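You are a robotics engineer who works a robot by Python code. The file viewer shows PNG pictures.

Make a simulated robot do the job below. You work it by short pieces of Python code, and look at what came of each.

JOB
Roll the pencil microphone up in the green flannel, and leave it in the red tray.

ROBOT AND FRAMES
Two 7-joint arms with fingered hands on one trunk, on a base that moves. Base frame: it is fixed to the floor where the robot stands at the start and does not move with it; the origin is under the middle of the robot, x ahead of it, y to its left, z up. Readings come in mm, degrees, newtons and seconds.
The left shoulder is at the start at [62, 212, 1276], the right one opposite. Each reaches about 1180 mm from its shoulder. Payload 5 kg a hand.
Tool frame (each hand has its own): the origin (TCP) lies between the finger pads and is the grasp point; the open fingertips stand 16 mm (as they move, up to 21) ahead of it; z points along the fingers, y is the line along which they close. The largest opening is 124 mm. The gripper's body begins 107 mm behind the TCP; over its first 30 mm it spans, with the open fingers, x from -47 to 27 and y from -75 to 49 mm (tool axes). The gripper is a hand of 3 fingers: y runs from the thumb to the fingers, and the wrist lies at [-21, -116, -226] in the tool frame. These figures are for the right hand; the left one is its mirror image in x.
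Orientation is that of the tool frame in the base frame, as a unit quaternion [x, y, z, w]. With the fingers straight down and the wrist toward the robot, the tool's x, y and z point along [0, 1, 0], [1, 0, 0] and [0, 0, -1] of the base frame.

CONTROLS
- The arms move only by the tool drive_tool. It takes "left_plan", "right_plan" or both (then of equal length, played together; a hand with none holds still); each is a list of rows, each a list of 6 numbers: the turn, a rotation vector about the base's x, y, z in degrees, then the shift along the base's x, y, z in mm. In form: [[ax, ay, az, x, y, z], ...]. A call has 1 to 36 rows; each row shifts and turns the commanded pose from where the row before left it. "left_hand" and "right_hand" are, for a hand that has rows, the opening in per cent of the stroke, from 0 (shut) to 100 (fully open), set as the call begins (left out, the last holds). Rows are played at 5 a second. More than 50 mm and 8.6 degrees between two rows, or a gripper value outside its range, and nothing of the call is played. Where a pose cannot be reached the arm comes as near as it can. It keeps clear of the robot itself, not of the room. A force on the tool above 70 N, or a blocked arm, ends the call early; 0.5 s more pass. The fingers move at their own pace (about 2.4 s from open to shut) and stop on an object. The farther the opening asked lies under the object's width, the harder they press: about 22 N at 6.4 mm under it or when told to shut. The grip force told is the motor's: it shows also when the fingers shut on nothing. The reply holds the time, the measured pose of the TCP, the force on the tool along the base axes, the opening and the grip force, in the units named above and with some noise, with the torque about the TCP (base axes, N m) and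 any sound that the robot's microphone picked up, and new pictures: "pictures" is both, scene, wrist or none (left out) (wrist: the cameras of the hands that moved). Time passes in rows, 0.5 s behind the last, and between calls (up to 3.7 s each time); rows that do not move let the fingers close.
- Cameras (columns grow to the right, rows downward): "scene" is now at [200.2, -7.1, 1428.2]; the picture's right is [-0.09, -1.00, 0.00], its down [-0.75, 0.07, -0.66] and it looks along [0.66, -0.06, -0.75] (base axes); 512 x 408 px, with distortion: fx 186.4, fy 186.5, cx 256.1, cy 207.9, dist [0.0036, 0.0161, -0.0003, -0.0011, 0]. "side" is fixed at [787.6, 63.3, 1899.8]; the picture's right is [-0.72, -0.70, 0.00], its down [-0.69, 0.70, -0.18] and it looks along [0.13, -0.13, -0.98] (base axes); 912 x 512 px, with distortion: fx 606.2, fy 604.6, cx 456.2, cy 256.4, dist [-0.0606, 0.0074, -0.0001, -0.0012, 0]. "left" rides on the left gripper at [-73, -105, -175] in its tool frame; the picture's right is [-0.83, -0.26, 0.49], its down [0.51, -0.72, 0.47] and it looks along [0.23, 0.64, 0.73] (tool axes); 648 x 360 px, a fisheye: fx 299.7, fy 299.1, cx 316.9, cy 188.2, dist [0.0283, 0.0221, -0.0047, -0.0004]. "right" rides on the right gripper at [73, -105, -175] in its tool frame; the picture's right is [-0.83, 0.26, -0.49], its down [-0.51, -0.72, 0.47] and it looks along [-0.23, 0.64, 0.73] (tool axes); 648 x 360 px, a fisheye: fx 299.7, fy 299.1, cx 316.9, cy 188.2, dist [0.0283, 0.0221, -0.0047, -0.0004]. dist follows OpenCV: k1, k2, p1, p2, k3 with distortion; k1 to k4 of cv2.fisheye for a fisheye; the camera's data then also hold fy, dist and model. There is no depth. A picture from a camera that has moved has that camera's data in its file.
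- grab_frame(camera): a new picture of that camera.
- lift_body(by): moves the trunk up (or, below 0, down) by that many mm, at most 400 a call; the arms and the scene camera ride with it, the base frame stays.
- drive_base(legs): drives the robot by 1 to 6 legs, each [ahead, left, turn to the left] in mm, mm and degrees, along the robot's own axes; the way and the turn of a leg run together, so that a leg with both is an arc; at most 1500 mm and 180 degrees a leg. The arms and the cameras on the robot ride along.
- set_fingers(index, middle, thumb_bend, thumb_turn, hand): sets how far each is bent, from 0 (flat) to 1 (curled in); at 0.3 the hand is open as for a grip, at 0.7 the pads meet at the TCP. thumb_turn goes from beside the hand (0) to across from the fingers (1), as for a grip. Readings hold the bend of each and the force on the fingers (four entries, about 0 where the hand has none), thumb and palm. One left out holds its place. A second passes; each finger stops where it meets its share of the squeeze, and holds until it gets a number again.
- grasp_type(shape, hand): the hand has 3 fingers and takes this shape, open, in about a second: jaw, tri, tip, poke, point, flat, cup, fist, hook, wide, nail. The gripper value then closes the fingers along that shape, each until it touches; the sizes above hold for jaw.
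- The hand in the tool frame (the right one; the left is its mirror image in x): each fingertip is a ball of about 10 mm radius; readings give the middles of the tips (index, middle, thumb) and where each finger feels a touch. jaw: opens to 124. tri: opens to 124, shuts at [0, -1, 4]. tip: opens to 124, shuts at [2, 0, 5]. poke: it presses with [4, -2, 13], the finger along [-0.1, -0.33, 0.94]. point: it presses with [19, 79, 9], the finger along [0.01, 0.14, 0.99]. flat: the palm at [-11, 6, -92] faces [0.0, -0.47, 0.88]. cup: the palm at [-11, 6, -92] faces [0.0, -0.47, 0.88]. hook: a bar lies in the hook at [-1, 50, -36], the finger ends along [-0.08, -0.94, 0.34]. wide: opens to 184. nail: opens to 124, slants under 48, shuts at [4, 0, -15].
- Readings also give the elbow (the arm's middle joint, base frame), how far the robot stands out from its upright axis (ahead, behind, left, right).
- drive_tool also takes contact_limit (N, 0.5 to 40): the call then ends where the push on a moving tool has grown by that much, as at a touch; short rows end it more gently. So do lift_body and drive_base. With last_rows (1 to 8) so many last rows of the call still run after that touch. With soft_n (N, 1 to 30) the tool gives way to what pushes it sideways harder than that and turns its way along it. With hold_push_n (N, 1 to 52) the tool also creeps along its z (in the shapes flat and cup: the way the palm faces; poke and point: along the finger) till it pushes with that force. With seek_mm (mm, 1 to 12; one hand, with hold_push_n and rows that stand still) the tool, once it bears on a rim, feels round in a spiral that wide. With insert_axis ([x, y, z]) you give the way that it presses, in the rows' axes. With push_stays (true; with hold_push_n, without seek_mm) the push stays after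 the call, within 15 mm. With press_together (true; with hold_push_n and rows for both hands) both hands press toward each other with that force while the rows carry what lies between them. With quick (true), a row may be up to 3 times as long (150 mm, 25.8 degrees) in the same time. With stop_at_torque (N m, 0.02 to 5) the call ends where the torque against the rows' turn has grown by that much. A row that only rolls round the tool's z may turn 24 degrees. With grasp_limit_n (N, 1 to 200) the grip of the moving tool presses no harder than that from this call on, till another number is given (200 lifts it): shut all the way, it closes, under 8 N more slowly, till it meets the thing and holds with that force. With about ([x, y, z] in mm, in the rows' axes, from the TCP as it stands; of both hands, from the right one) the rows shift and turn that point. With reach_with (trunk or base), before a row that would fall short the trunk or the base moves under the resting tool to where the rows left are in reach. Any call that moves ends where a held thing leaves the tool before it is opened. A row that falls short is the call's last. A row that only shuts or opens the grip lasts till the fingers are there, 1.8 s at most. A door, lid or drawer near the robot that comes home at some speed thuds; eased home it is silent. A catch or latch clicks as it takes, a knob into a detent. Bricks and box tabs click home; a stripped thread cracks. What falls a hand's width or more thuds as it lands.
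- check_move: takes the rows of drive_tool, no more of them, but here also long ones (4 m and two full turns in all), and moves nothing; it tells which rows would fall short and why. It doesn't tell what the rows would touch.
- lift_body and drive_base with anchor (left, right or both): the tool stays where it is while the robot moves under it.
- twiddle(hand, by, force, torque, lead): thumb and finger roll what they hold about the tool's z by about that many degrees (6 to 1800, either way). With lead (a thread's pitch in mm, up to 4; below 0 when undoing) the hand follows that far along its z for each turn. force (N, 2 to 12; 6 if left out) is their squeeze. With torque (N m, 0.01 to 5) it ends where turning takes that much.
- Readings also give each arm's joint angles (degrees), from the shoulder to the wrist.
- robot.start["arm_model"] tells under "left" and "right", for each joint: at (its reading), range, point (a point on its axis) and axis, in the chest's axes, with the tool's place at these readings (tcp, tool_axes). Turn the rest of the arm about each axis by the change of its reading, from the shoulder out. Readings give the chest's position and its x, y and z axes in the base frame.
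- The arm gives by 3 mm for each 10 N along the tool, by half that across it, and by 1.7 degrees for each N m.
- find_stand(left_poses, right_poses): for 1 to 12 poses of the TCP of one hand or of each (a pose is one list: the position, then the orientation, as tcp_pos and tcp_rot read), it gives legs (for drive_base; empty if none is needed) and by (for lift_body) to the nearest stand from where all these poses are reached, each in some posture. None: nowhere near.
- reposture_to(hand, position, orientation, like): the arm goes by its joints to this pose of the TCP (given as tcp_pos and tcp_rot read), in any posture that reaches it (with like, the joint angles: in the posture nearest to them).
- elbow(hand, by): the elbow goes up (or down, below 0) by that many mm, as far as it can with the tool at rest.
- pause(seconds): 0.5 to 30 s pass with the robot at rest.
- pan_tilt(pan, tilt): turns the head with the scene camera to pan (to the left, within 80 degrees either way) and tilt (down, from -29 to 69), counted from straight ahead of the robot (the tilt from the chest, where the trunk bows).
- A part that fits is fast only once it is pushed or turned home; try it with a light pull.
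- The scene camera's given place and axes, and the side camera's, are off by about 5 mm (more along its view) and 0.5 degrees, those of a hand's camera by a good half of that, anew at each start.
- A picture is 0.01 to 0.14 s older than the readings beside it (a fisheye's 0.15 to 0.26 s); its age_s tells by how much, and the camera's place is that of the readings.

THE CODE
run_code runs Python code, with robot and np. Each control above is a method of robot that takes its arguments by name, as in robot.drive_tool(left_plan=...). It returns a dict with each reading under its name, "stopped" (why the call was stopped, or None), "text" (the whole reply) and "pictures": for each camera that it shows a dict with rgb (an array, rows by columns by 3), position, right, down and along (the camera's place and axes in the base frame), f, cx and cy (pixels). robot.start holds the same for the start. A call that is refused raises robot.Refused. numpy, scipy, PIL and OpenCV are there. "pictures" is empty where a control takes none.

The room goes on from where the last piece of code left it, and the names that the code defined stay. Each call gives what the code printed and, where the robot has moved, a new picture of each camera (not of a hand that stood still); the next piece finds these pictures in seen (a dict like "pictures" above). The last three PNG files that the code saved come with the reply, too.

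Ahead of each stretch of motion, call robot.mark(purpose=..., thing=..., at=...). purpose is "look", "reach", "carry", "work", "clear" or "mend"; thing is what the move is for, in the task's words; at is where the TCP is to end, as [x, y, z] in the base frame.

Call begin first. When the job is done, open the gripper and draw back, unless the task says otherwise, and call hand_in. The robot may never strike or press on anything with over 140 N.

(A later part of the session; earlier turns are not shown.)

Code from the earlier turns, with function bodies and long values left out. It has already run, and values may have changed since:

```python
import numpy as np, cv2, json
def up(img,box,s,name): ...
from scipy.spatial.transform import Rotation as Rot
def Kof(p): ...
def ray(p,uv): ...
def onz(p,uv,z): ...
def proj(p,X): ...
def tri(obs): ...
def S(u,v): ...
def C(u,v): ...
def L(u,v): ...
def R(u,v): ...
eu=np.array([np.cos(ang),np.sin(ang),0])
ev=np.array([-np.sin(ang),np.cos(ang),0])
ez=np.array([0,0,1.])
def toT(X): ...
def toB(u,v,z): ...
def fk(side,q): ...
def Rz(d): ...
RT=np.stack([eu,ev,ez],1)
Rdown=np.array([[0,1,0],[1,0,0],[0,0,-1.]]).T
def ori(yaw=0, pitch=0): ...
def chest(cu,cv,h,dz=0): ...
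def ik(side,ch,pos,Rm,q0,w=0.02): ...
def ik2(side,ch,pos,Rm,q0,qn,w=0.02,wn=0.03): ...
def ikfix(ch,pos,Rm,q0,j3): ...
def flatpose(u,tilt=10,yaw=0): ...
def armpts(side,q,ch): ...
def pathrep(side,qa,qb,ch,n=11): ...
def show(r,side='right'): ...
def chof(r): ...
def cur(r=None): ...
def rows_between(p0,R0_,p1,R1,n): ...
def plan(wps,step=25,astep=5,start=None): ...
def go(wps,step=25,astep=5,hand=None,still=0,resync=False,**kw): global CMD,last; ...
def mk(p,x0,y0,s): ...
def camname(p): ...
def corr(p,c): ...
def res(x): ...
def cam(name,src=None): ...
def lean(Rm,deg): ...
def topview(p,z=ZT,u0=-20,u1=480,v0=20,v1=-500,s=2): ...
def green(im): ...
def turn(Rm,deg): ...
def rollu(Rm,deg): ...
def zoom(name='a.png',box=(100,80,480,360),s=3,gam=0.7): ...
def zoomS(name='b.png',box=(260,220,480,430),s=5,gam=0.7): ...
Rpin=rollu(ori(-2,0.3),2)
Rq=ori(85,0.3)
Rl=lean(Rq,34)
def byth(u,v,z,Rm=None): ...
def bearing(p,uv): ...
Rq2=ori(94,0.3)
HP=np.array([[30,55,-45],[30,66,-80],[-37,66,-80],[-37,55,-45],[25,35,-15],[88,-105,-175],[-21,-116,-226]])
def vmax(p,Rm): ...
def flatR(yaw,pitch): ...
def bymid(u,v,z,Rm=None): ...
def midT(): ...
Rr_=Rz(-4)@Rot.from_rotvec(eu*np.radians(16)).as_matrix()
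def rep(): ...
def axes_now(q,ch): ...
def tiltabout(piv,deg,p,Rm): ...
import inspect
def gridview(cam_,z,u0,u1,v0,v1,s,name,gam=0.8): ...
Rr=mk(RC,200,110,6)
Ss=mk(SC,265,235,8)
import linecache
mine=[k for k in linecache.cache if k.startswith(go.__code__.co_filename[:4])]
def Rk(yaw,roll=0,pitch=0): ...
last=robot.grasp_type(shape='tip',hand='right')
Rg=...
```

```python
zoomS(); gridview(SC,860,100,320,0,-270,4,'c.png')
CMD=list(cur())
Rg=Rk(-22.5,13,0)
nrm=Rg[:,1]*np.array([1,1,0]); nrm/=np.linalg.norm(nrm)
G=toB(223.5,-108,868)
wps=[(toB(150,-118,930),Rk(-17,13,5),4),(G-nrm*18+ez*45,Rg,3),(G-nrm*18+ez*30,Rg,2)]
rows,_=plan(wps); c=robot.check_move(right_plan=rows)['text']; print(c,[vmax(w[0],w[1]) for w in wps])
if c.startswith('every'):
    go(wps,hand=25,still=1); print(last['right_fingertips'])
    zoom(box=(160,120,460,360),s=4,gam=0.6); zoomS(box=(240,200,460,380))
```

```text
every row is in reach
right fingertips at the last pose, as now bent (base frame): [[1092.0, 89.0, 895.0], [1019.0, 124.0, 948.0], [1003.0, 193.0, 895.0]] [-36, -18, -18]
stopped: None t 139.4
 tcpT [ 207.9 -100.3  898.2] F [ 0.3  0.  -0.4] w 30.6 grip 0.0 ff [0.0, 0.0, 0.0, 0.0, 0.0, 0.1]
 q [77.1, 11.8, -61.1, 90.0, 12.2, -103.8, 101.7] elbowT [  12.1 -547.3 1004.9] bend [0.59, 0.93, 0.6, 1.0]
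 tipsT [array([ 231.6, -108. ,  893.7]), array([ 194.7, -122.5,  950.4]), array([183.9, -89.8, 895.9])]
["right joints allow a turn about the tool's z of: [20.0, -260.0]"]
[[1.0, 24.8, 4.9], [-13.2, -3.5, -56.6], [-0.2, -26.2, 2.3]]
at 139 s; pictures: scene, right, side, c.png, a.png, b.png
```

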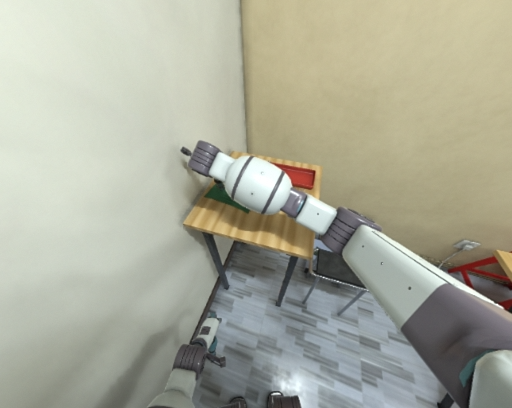

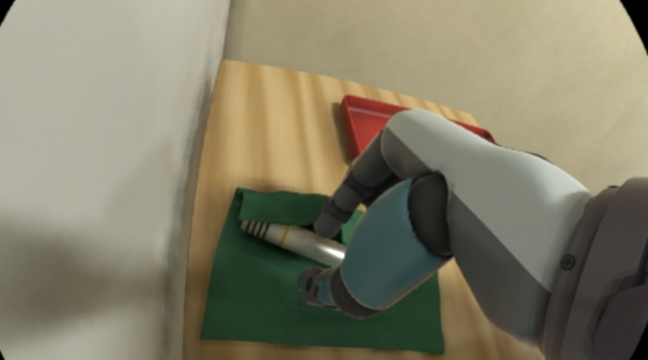

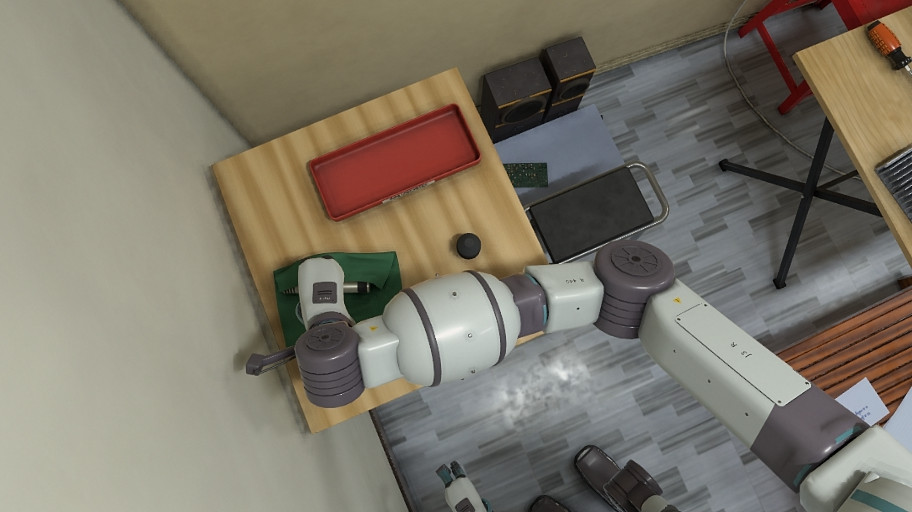

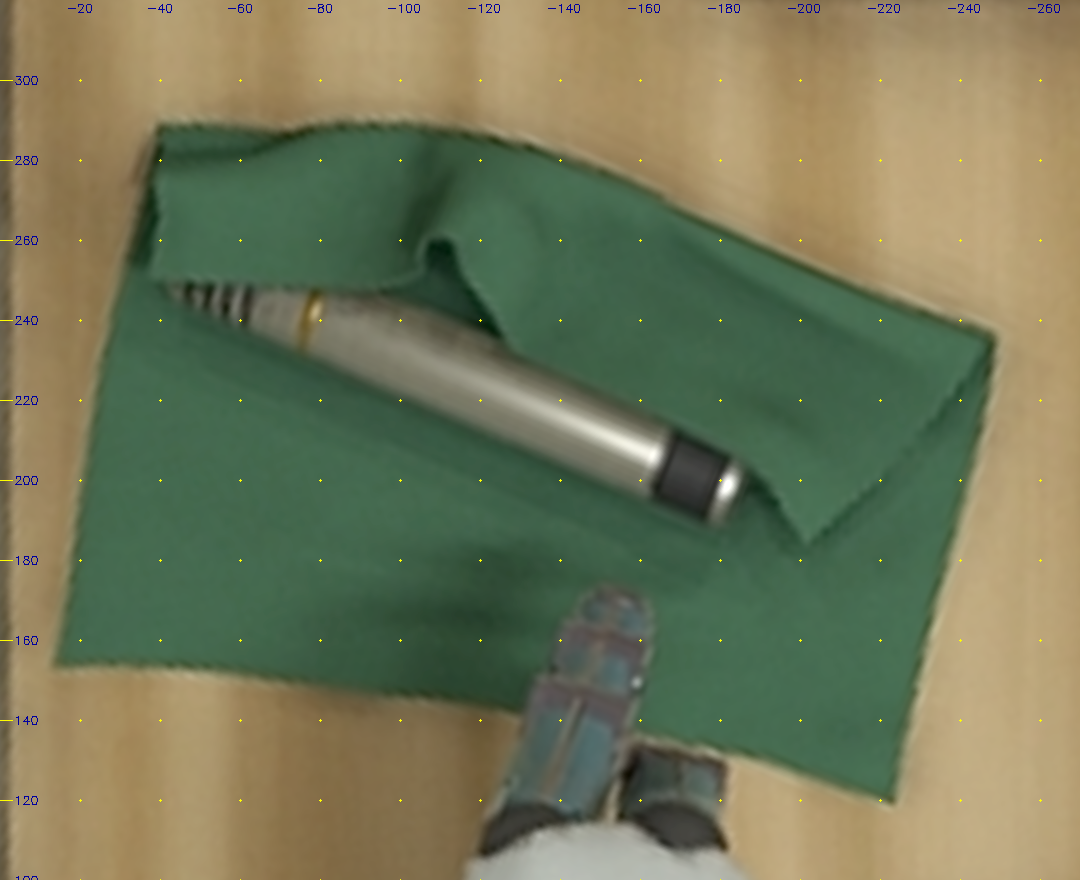

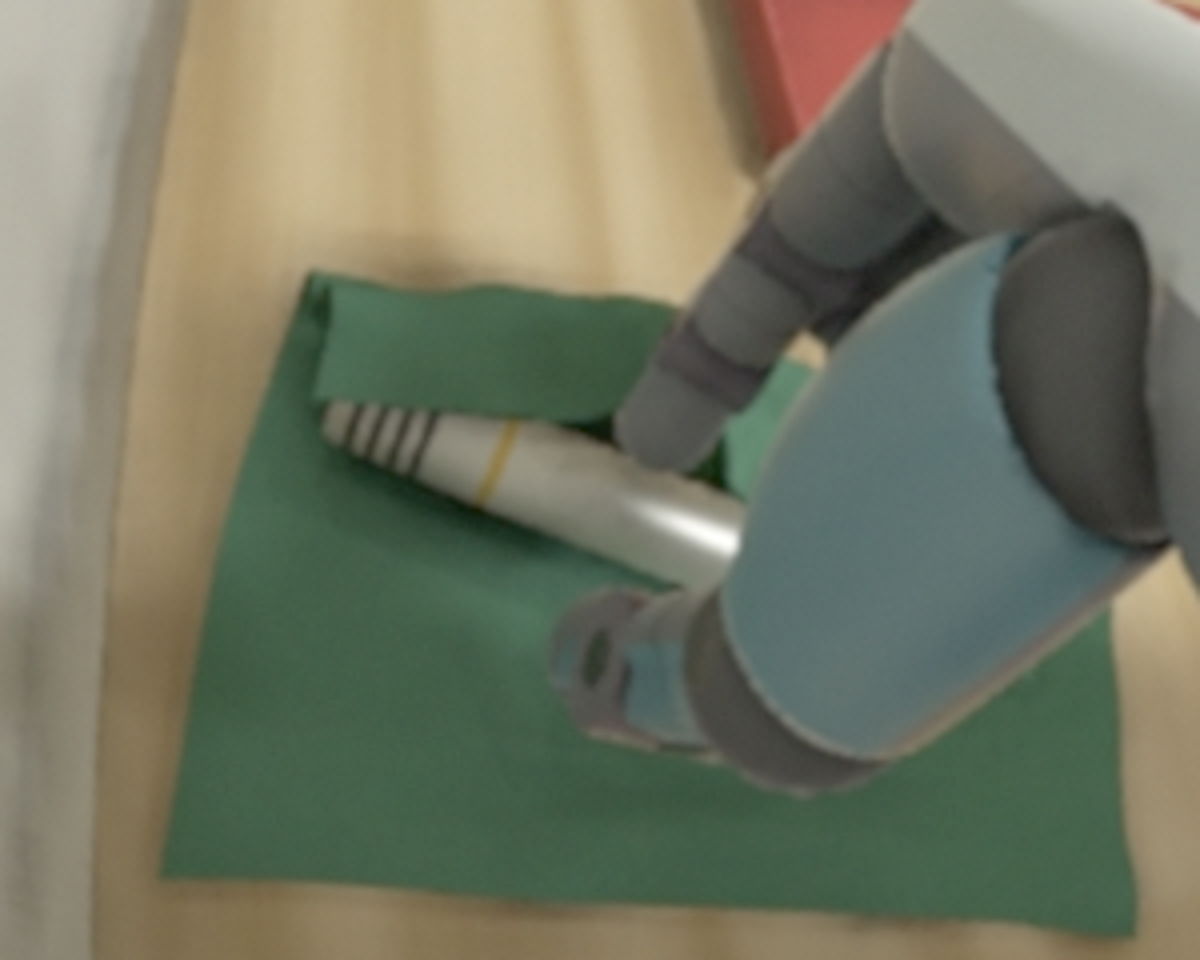

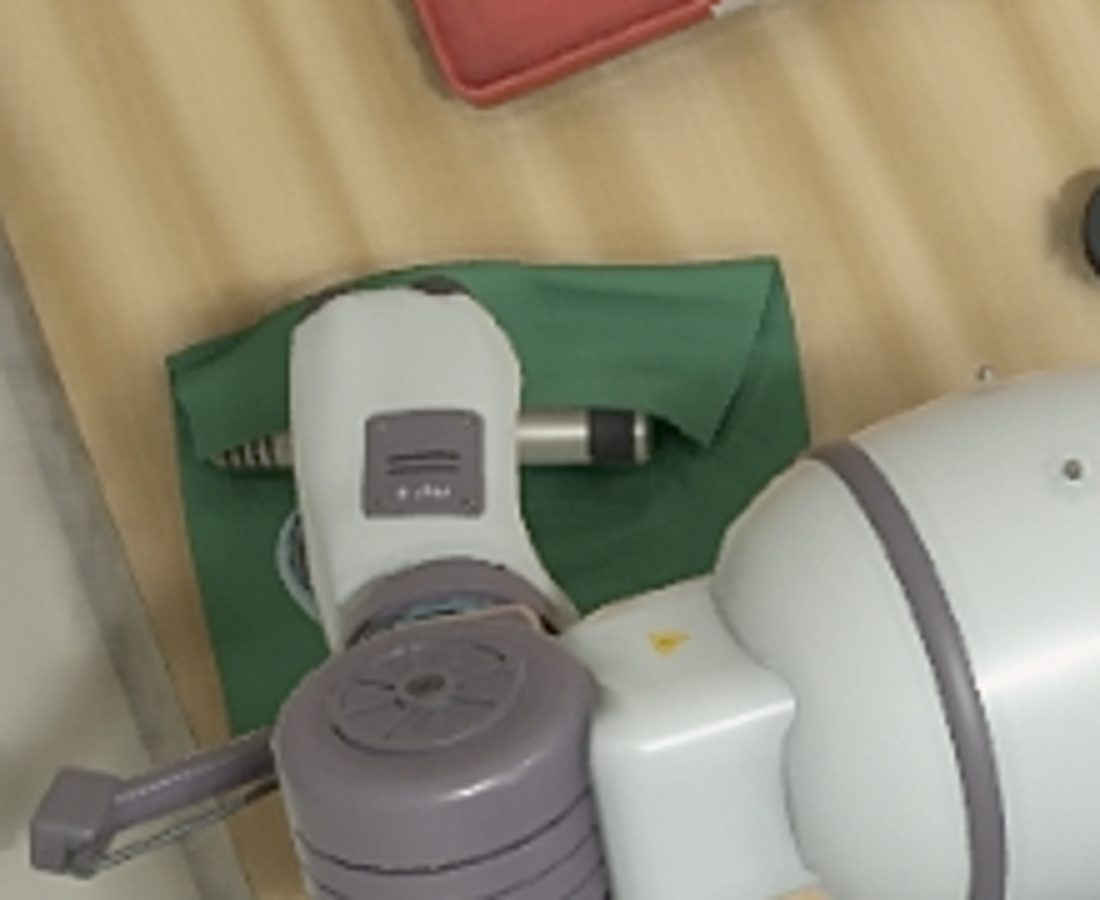

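```python
Rr=mk(RC,160,120,4)
A_=onz(*Rr(499,465),863.5); B_=onz(*Rr(690,541),863.5); print(toT(A_),toT(B_))
ax=(A_-B_)/np.linalg.norm(A_-B_); print('axis yaw',np.degrees(np.arctan2(-(ax@eu),ax@ev)))
print('offset of G from axis along n',(G-A_)@nrm,'s',(G-A_)@ax)
```

```text
[234.3 -82.7 863.5] [ 217.5 -122.8  863.5]
axis yaw -22.682758330940224
offset of G from axis along n -0.28892806215118805 s -27.549813795632392
at 139 s; pictures: none, as the robot has not moved
```

```python
Rg=Rk(-22.6,13,2.5)
def Gp(n,z,s=0): 
    q=G+nrm*n+ax*s; q=q.copy(); q[2]=z; return q
go([(Gp(-17,890),Rg,1),(Gp(-7,884),Rg,2),(Gp(-1,877),Rg,2),(Gp(-0.5,868),Rg,2)],still=1)
zoom(box=(200,160,420,340),s=5,gam=0.6); zoomS(box=(240,200,460,380))
```

```text
stopped: None t 141.2
 tcpT [ 223.3 -107.9  867.4] F [-0.  -0.8 -0.2] w 30.7 grip 0.0 ff [0.0, 0.1, 0.1, 0.1, 0.1, 0.0]
 q [76.0, 12.3, -62.4, 87.5, 9.3, -100.6, 102.1] elbowT [   3.  -550.6 1000.6] bend [0.59, 0.93, 0.6, 1.0]
 tipsT [array([ 247.1, -116. ,  863.9]), array([ 207.9, -129.1,  919.4]), array([199.5, -97.2, 864. ])]
["right joints allow a turn about the tool's z of: [30.0, -260.0]"]
at 141 s; pictures: scene, right, side, a.png, b.png
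```

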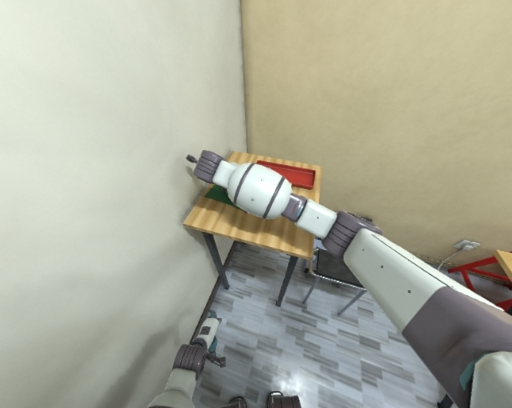

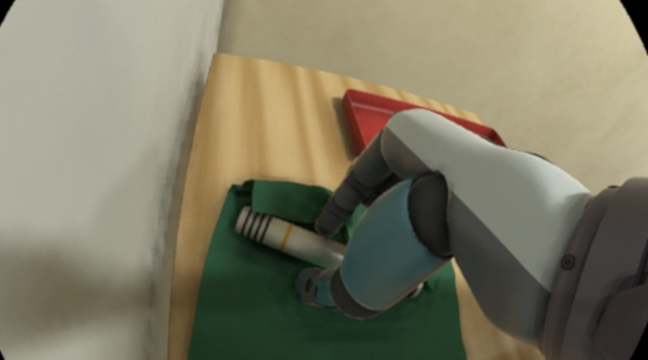

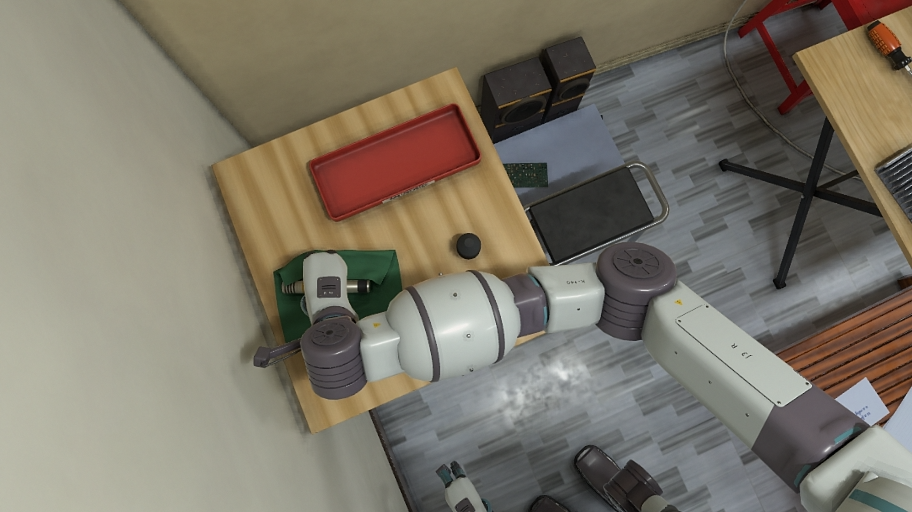

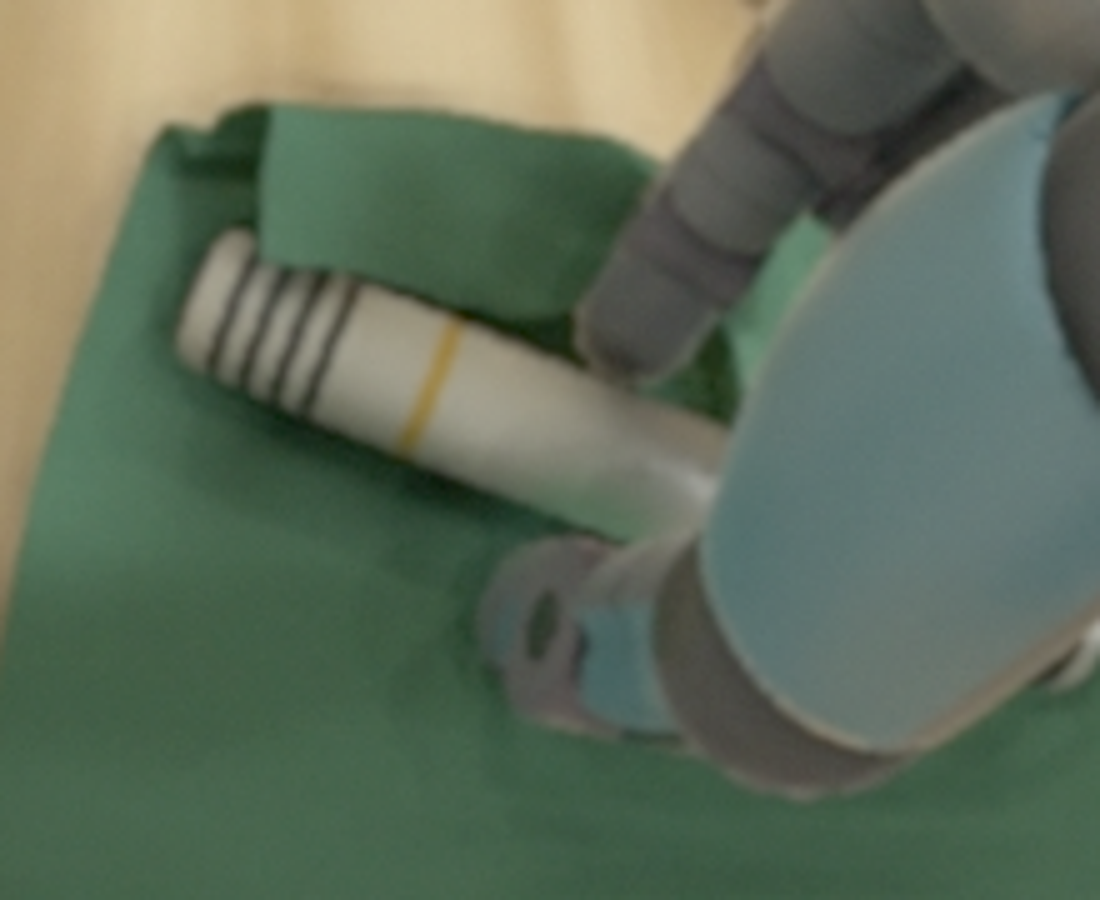

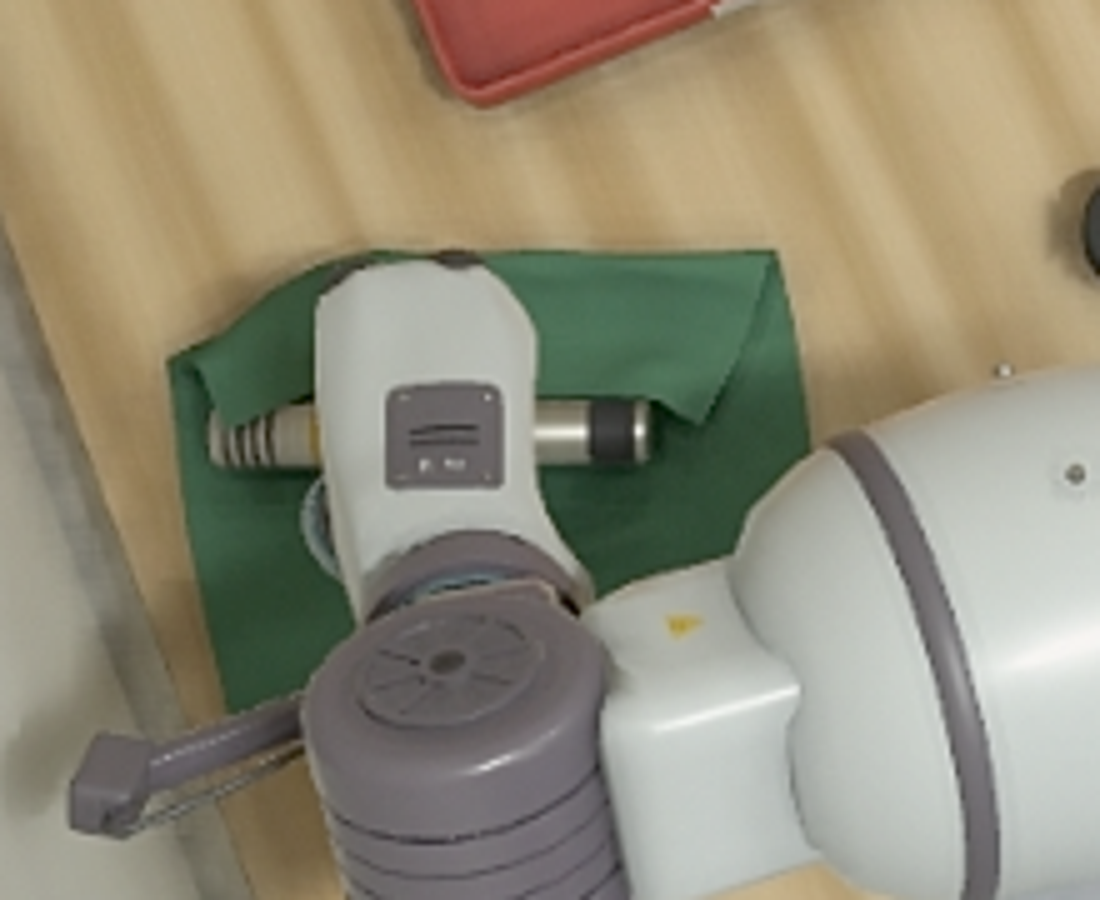

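```python
last=robot.drive_tool(right_plan=[[0.]*6]*3,right_hand=0,grasp_limit_n=10); show(last)
cy=np.radians(-11); ea=eu*np.cos(cy)+ev*np.sin(cy); eb=eu*np.sin(cy)-ev*np.cos(cy); OC=toB(150,-14,0)
def toC(a,b,z): return OC+ea*a+eb*b+ez*z
def inC(X): d=np.array(X)-OC; return np.array([d@ea,d@eb,X[2]])
print(inC(cur()[0]))
if last['right_gripper_width']>15:
    Rg2=Rk(-11,13,2.5)
    robot.mark(purpose='mend',thing='pencil microphone: lay it square on the flannel at the flap',at=[float(x) for x in toC(116,99,868)])
    go([(CMD[0]+ez*3.5,Rg,2),(toC(116,99,871.5),Rg2,6)],still=1)
    zoom(box=(200,160,460,360),s=4,gam=0.6); zoomS(box=(240,200,460,380))
```

```text
stopped: None t 143.1
 tcpT [ 223.  -107.9  867.7] F [-0.6  0.3 -0.2] w 13.6 grip 10.5 ff [10.6, 0.1, 0.0, 0.1, 10.4, 0.0]
 q [75.9, 12.3, -62.3, 87.5, 9.4, -100.7, 102.1] elbowT [   3.  -550.6 1000.6] bend [0.64, 0.99, 0.64, 1.0]
 tipsT [array([ 239.1, -111.6,  862.6]), array([ 205.6, -131.4,  931.1]), array([204.5, -98.7, 861.9])]
[ 89.6  78.3 867.7]
at 143 s; pictures: scene, right, side
```

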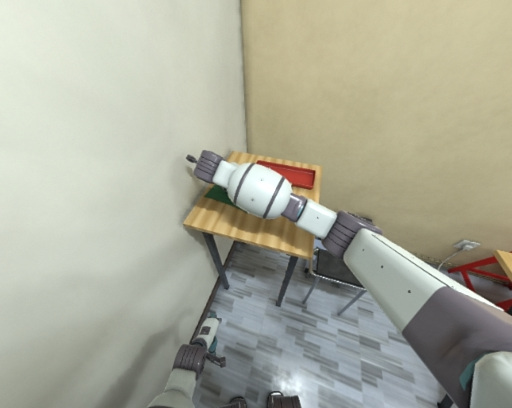

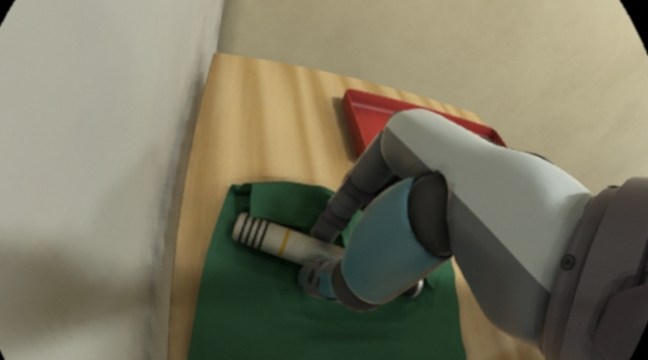

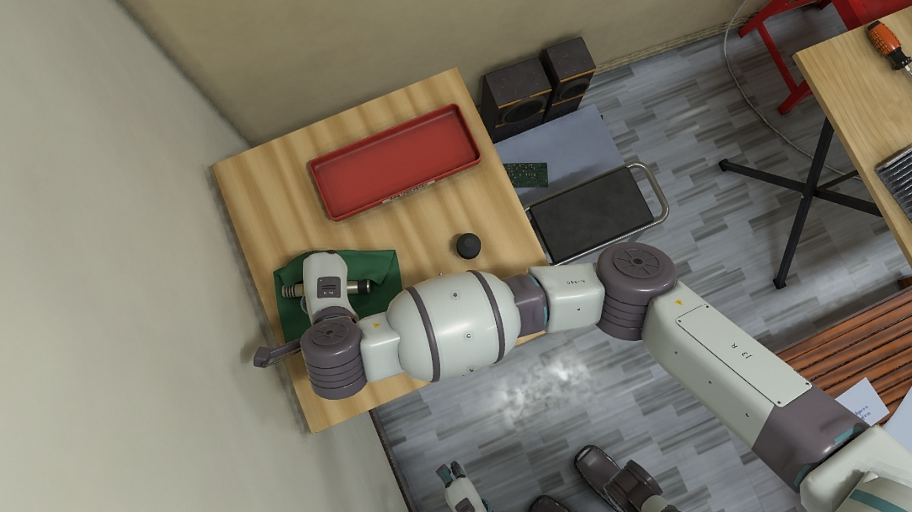

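```python
zoom(box=(200,160,460,360),s=4,gam=0.6); zoomS(box=(240,200,460,380))
gridview(SC,863,100,320,0,-270,4,'c.png')
```

```text
at 143 s; pictures: a.png, b.png, c.png
```

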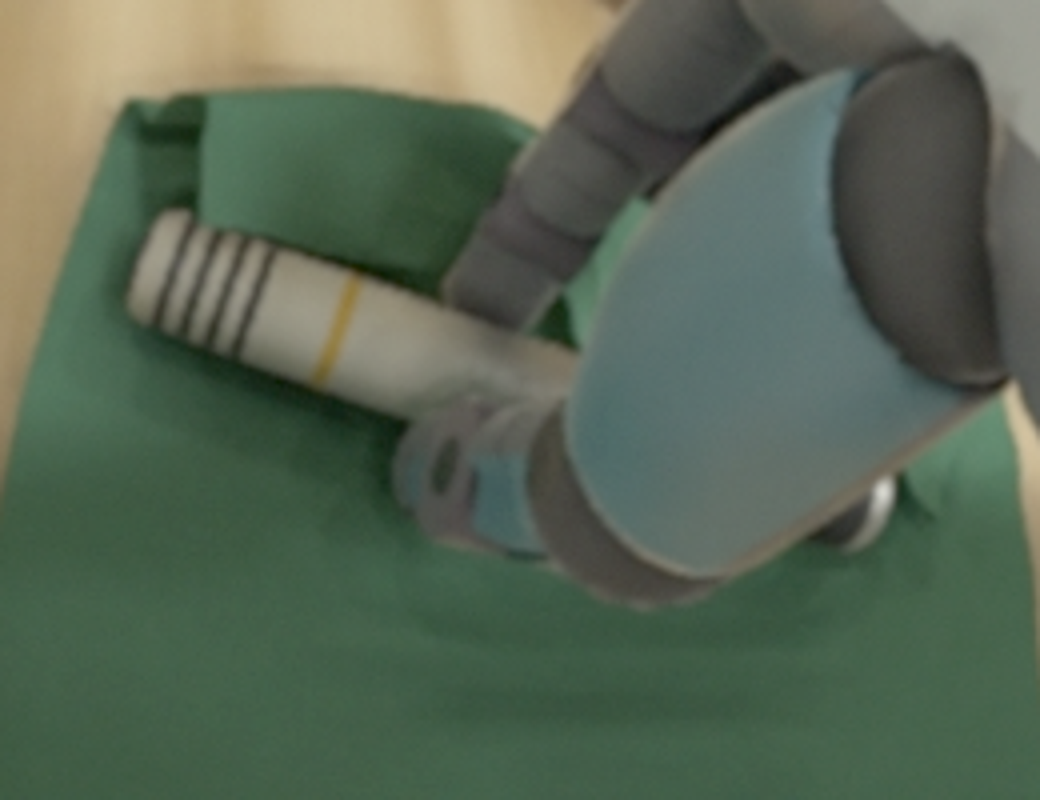

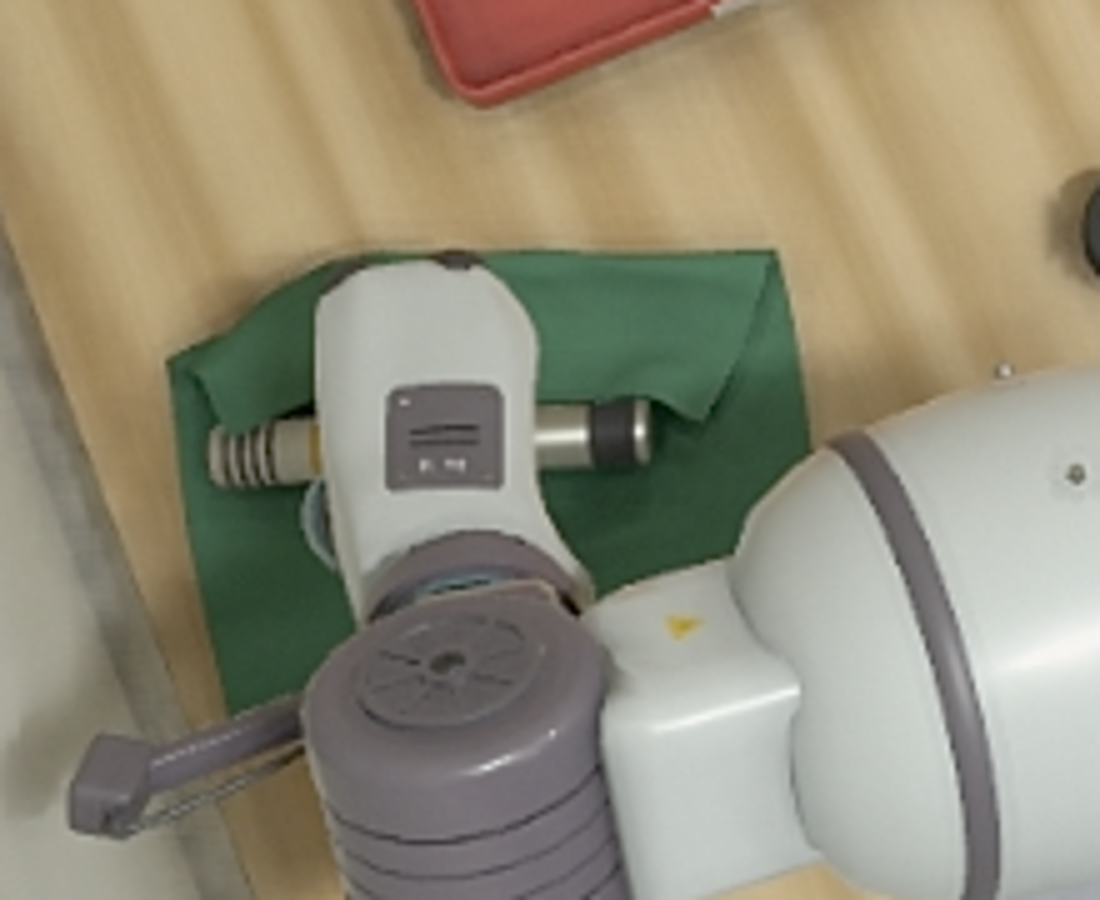

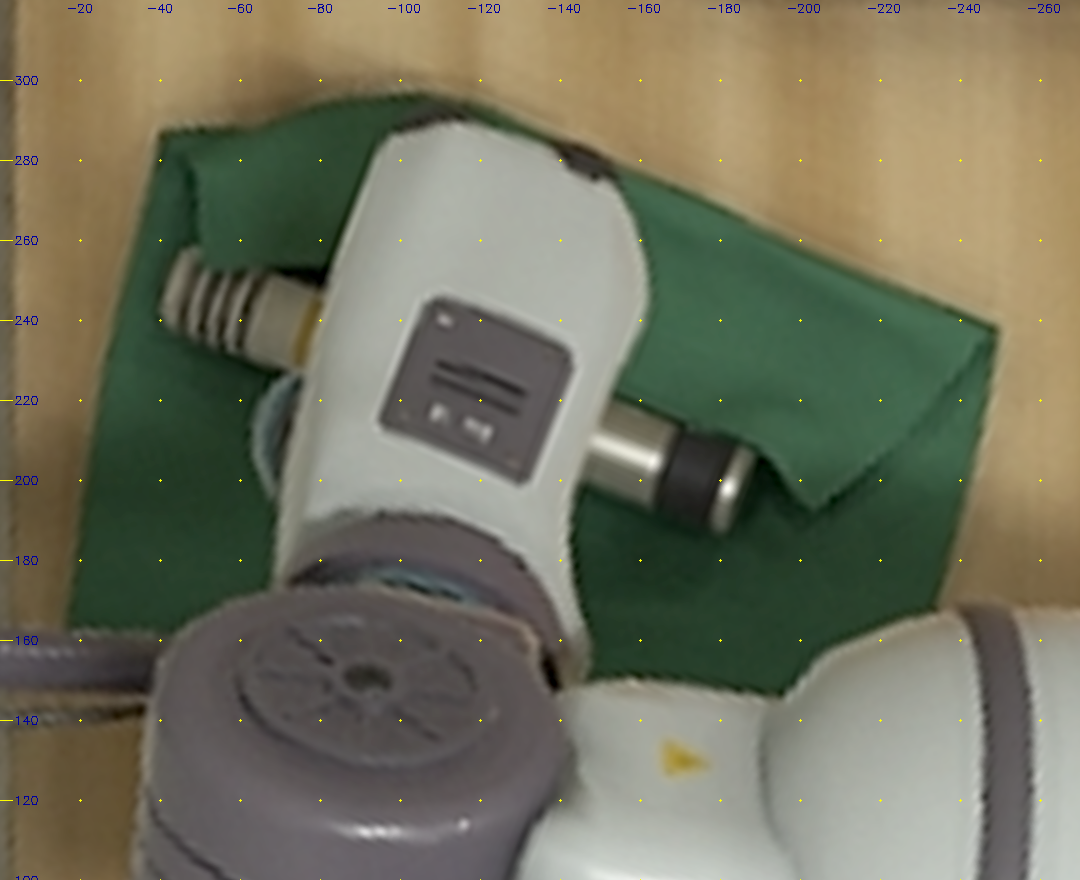

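```python
Rg2=Rk(-13.2,13,2.5)
robot.mark(purpose='mend',thing='pencil microphone: lay it square on the flannel at the flap',at=[float(x) for x in toC(116,99,868)])
go([(CMD[0]+ez*3.5,Rg,2),(toC(106,88,871.5),Rk(-15.5,13,2.5),4),(toC(116,98,871.5),Rg2,3)],still=1)
zoom(box=(200,140,460,360),s=4,gam=0.6); zoomS(box=(240,200,460,380)); gridview(SC,863,100,340,0,-270,4,'c.png')
```

```text
stopped: None t 145.3
 tcpT [ 246.4 -132.1  871.8] F [ 0.1  0.2 -0.9] w 13.5 grip 10.2 ff [10.0, 0.1, 0.0, 0.0, 10.1, 0.0]
 q [76.2, 17.8, -62.0, 90.4, 13.3, -92.9, 94.4] elbowT [  17.9 -595.7 1012.4] bend [0.64, 1.0, 0.64, 1.0]
 tipsT [array([ 262.9, -133.1,  866.7]), array([ 233.3, -158.5,  937. ]), array([ 226.9, -126.4,  866.7])]
["right joints allow a turn about the tool's z of: [90.0, -250.0]"]
at 145 s; pictures: scene, right, side, a.png, b.png, c.png
```

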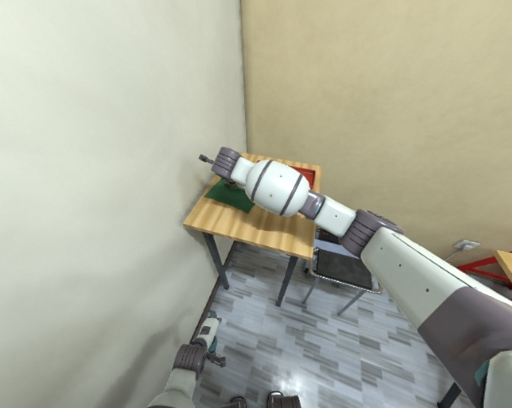

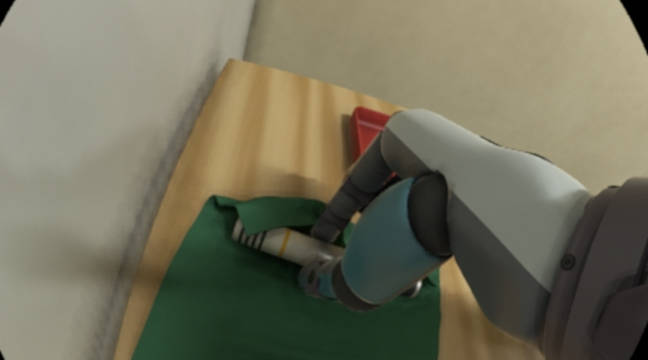

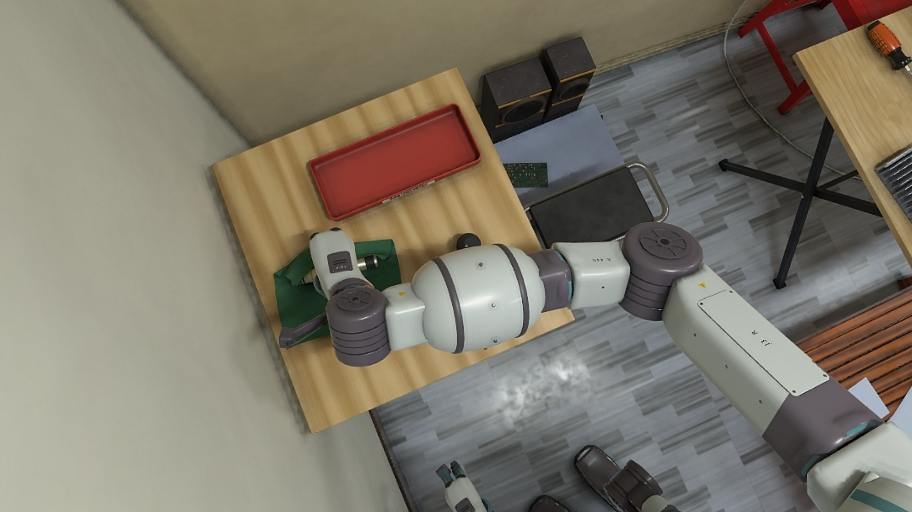

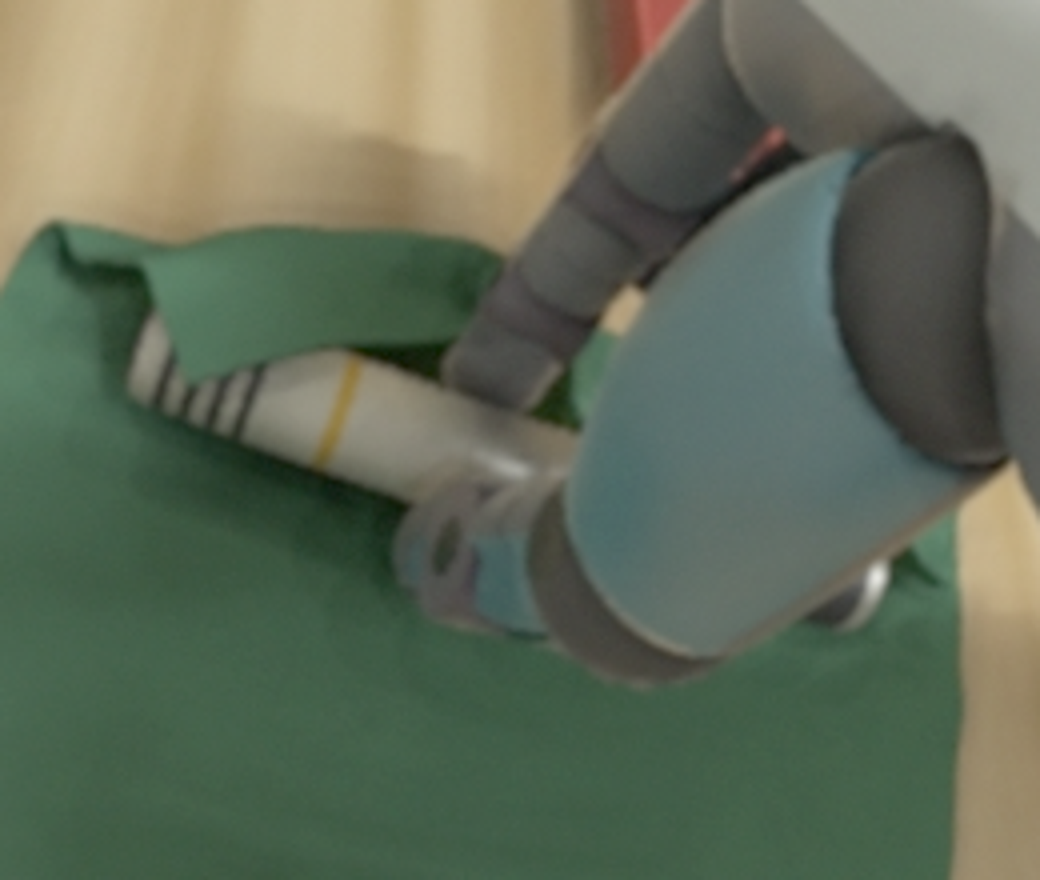

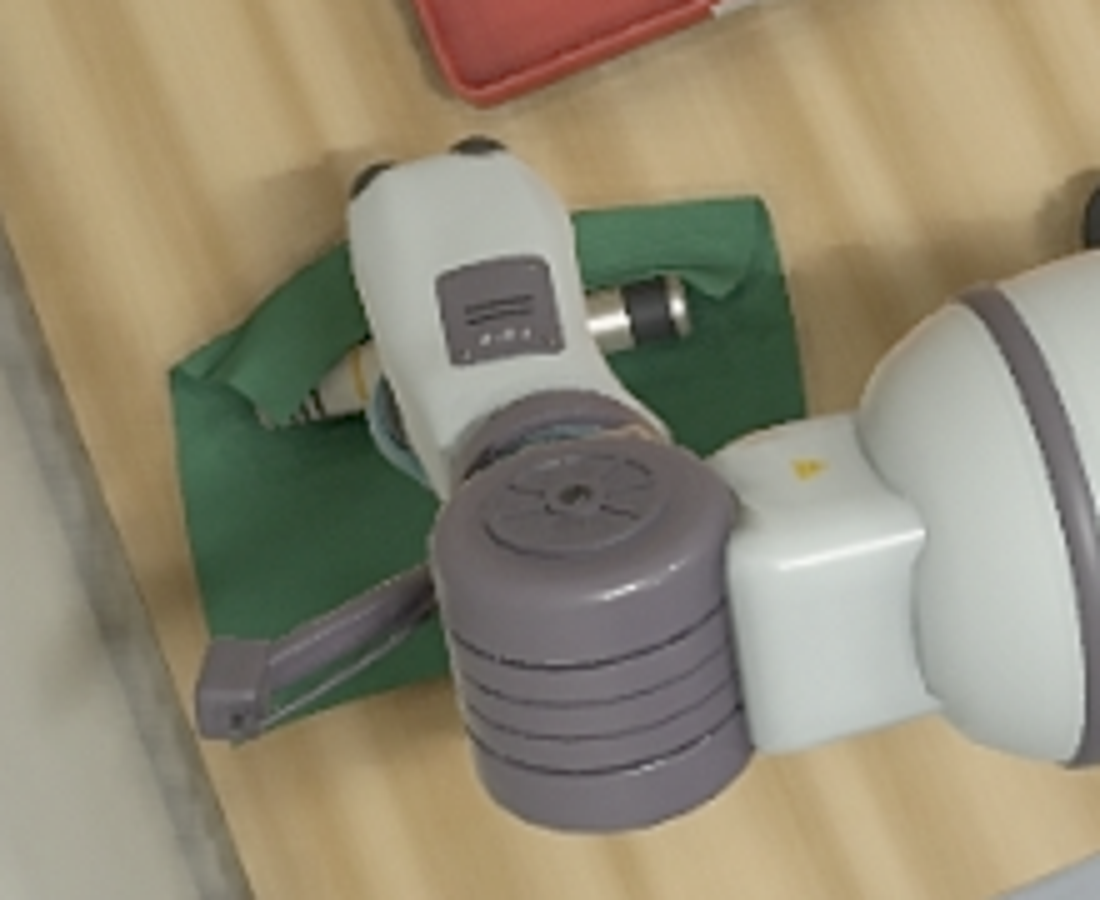

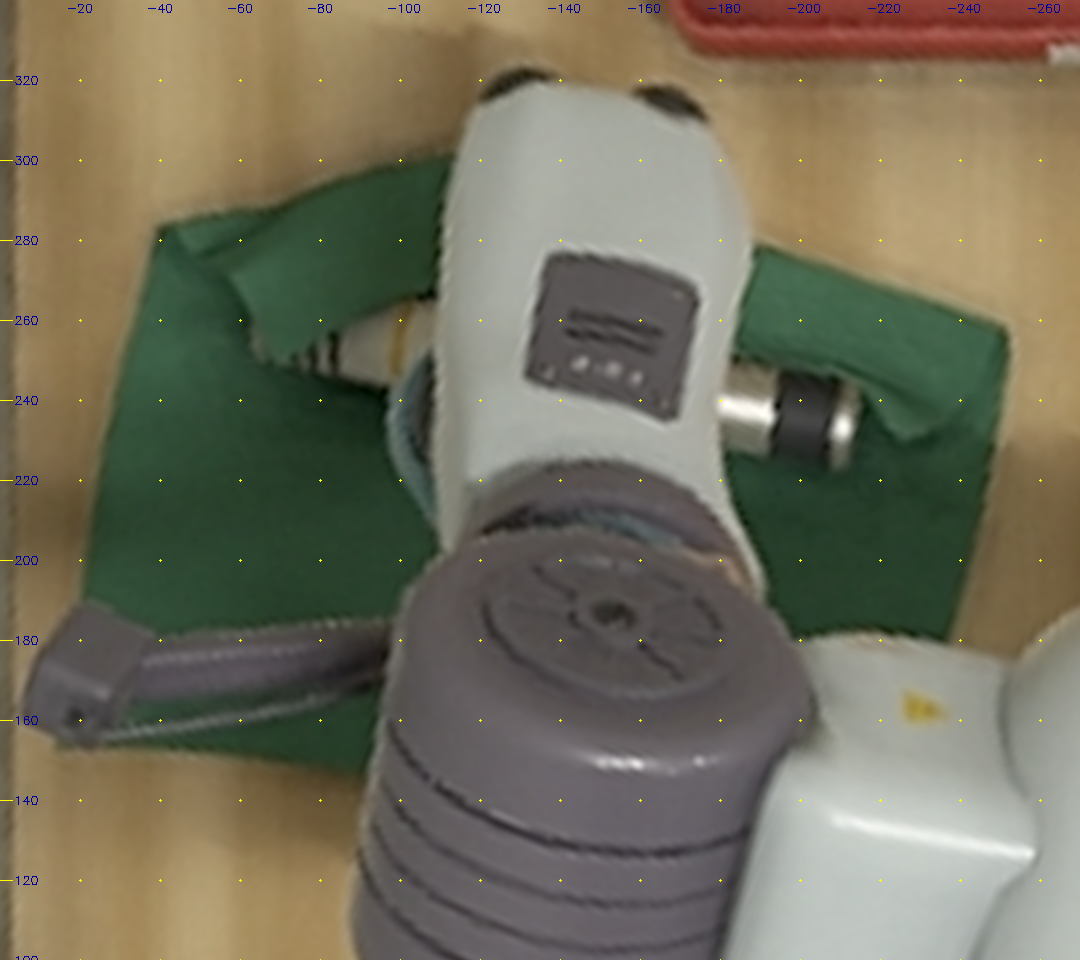

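```python
go([(toC(119,98,869),Rg2,2),(toC(122,98,867.5),Rg2,2)],still=1)
robot.mark(purpose='clear',thing='pencil microphone, laid square',at=[float(x) for x in toC(110,98,925)])
go([(toC(122,98,867.5),Rg2,4)],hand=21)
zoom(box=(200,140,460,360),s=4,gam=0.6); zoomS(box=(240,200,460,380))
```

```text
stopped: None t 146.4
 tcpT [ 251.3 -132.5  869.2] F [ 0.1 -0.1  1.9] w 13.5 grip 10.5 ff [10.5, 0.0, 0.1, 0.1, 10.3, 0.1]
 q [76.6, 18.1, -62.6, 89.7, 13.8, -92.1, 94.7] elbowT [  16.7 -599.7 1012.6] bend [0.64, 1.0, 0.64, 1.0]
 tipsT [array([ 267.8, -133.5,  864.1]), array([ 238.2, -158.9,  934.4]), array([ 231.8, -126.8,  864.1])]
["right joints allow a turn about the tool's z of: [90.0, -250.0]"]
stopped: None t 147.8
 tcpT [ 252.7 -133.9  868.7] F [ 0.3 -0.7  0.2] w 27.7 grip 0.1 ff [0.1, 0.0, 0.0, 0.0, 0.1, 0.1]
 q [76.6, 18.1, -62.6, 89.5, 13.8, -92.0, 94.6] elbowT [  16.7 -599.7 1012.6] bend [0.6, 0.93, 0.61, 1.0]
 tipsT [array([ 275.8, -136.7,  865.4]), array([ 239.7, -155.8,  921.5]), array([ 229.6, -127.3,  865. ])]
["right joints allow a turn about the tool's z of: [90.0, -250.0]"]
at 148 s; pictures: scene, right, side, a.png, b.png
```

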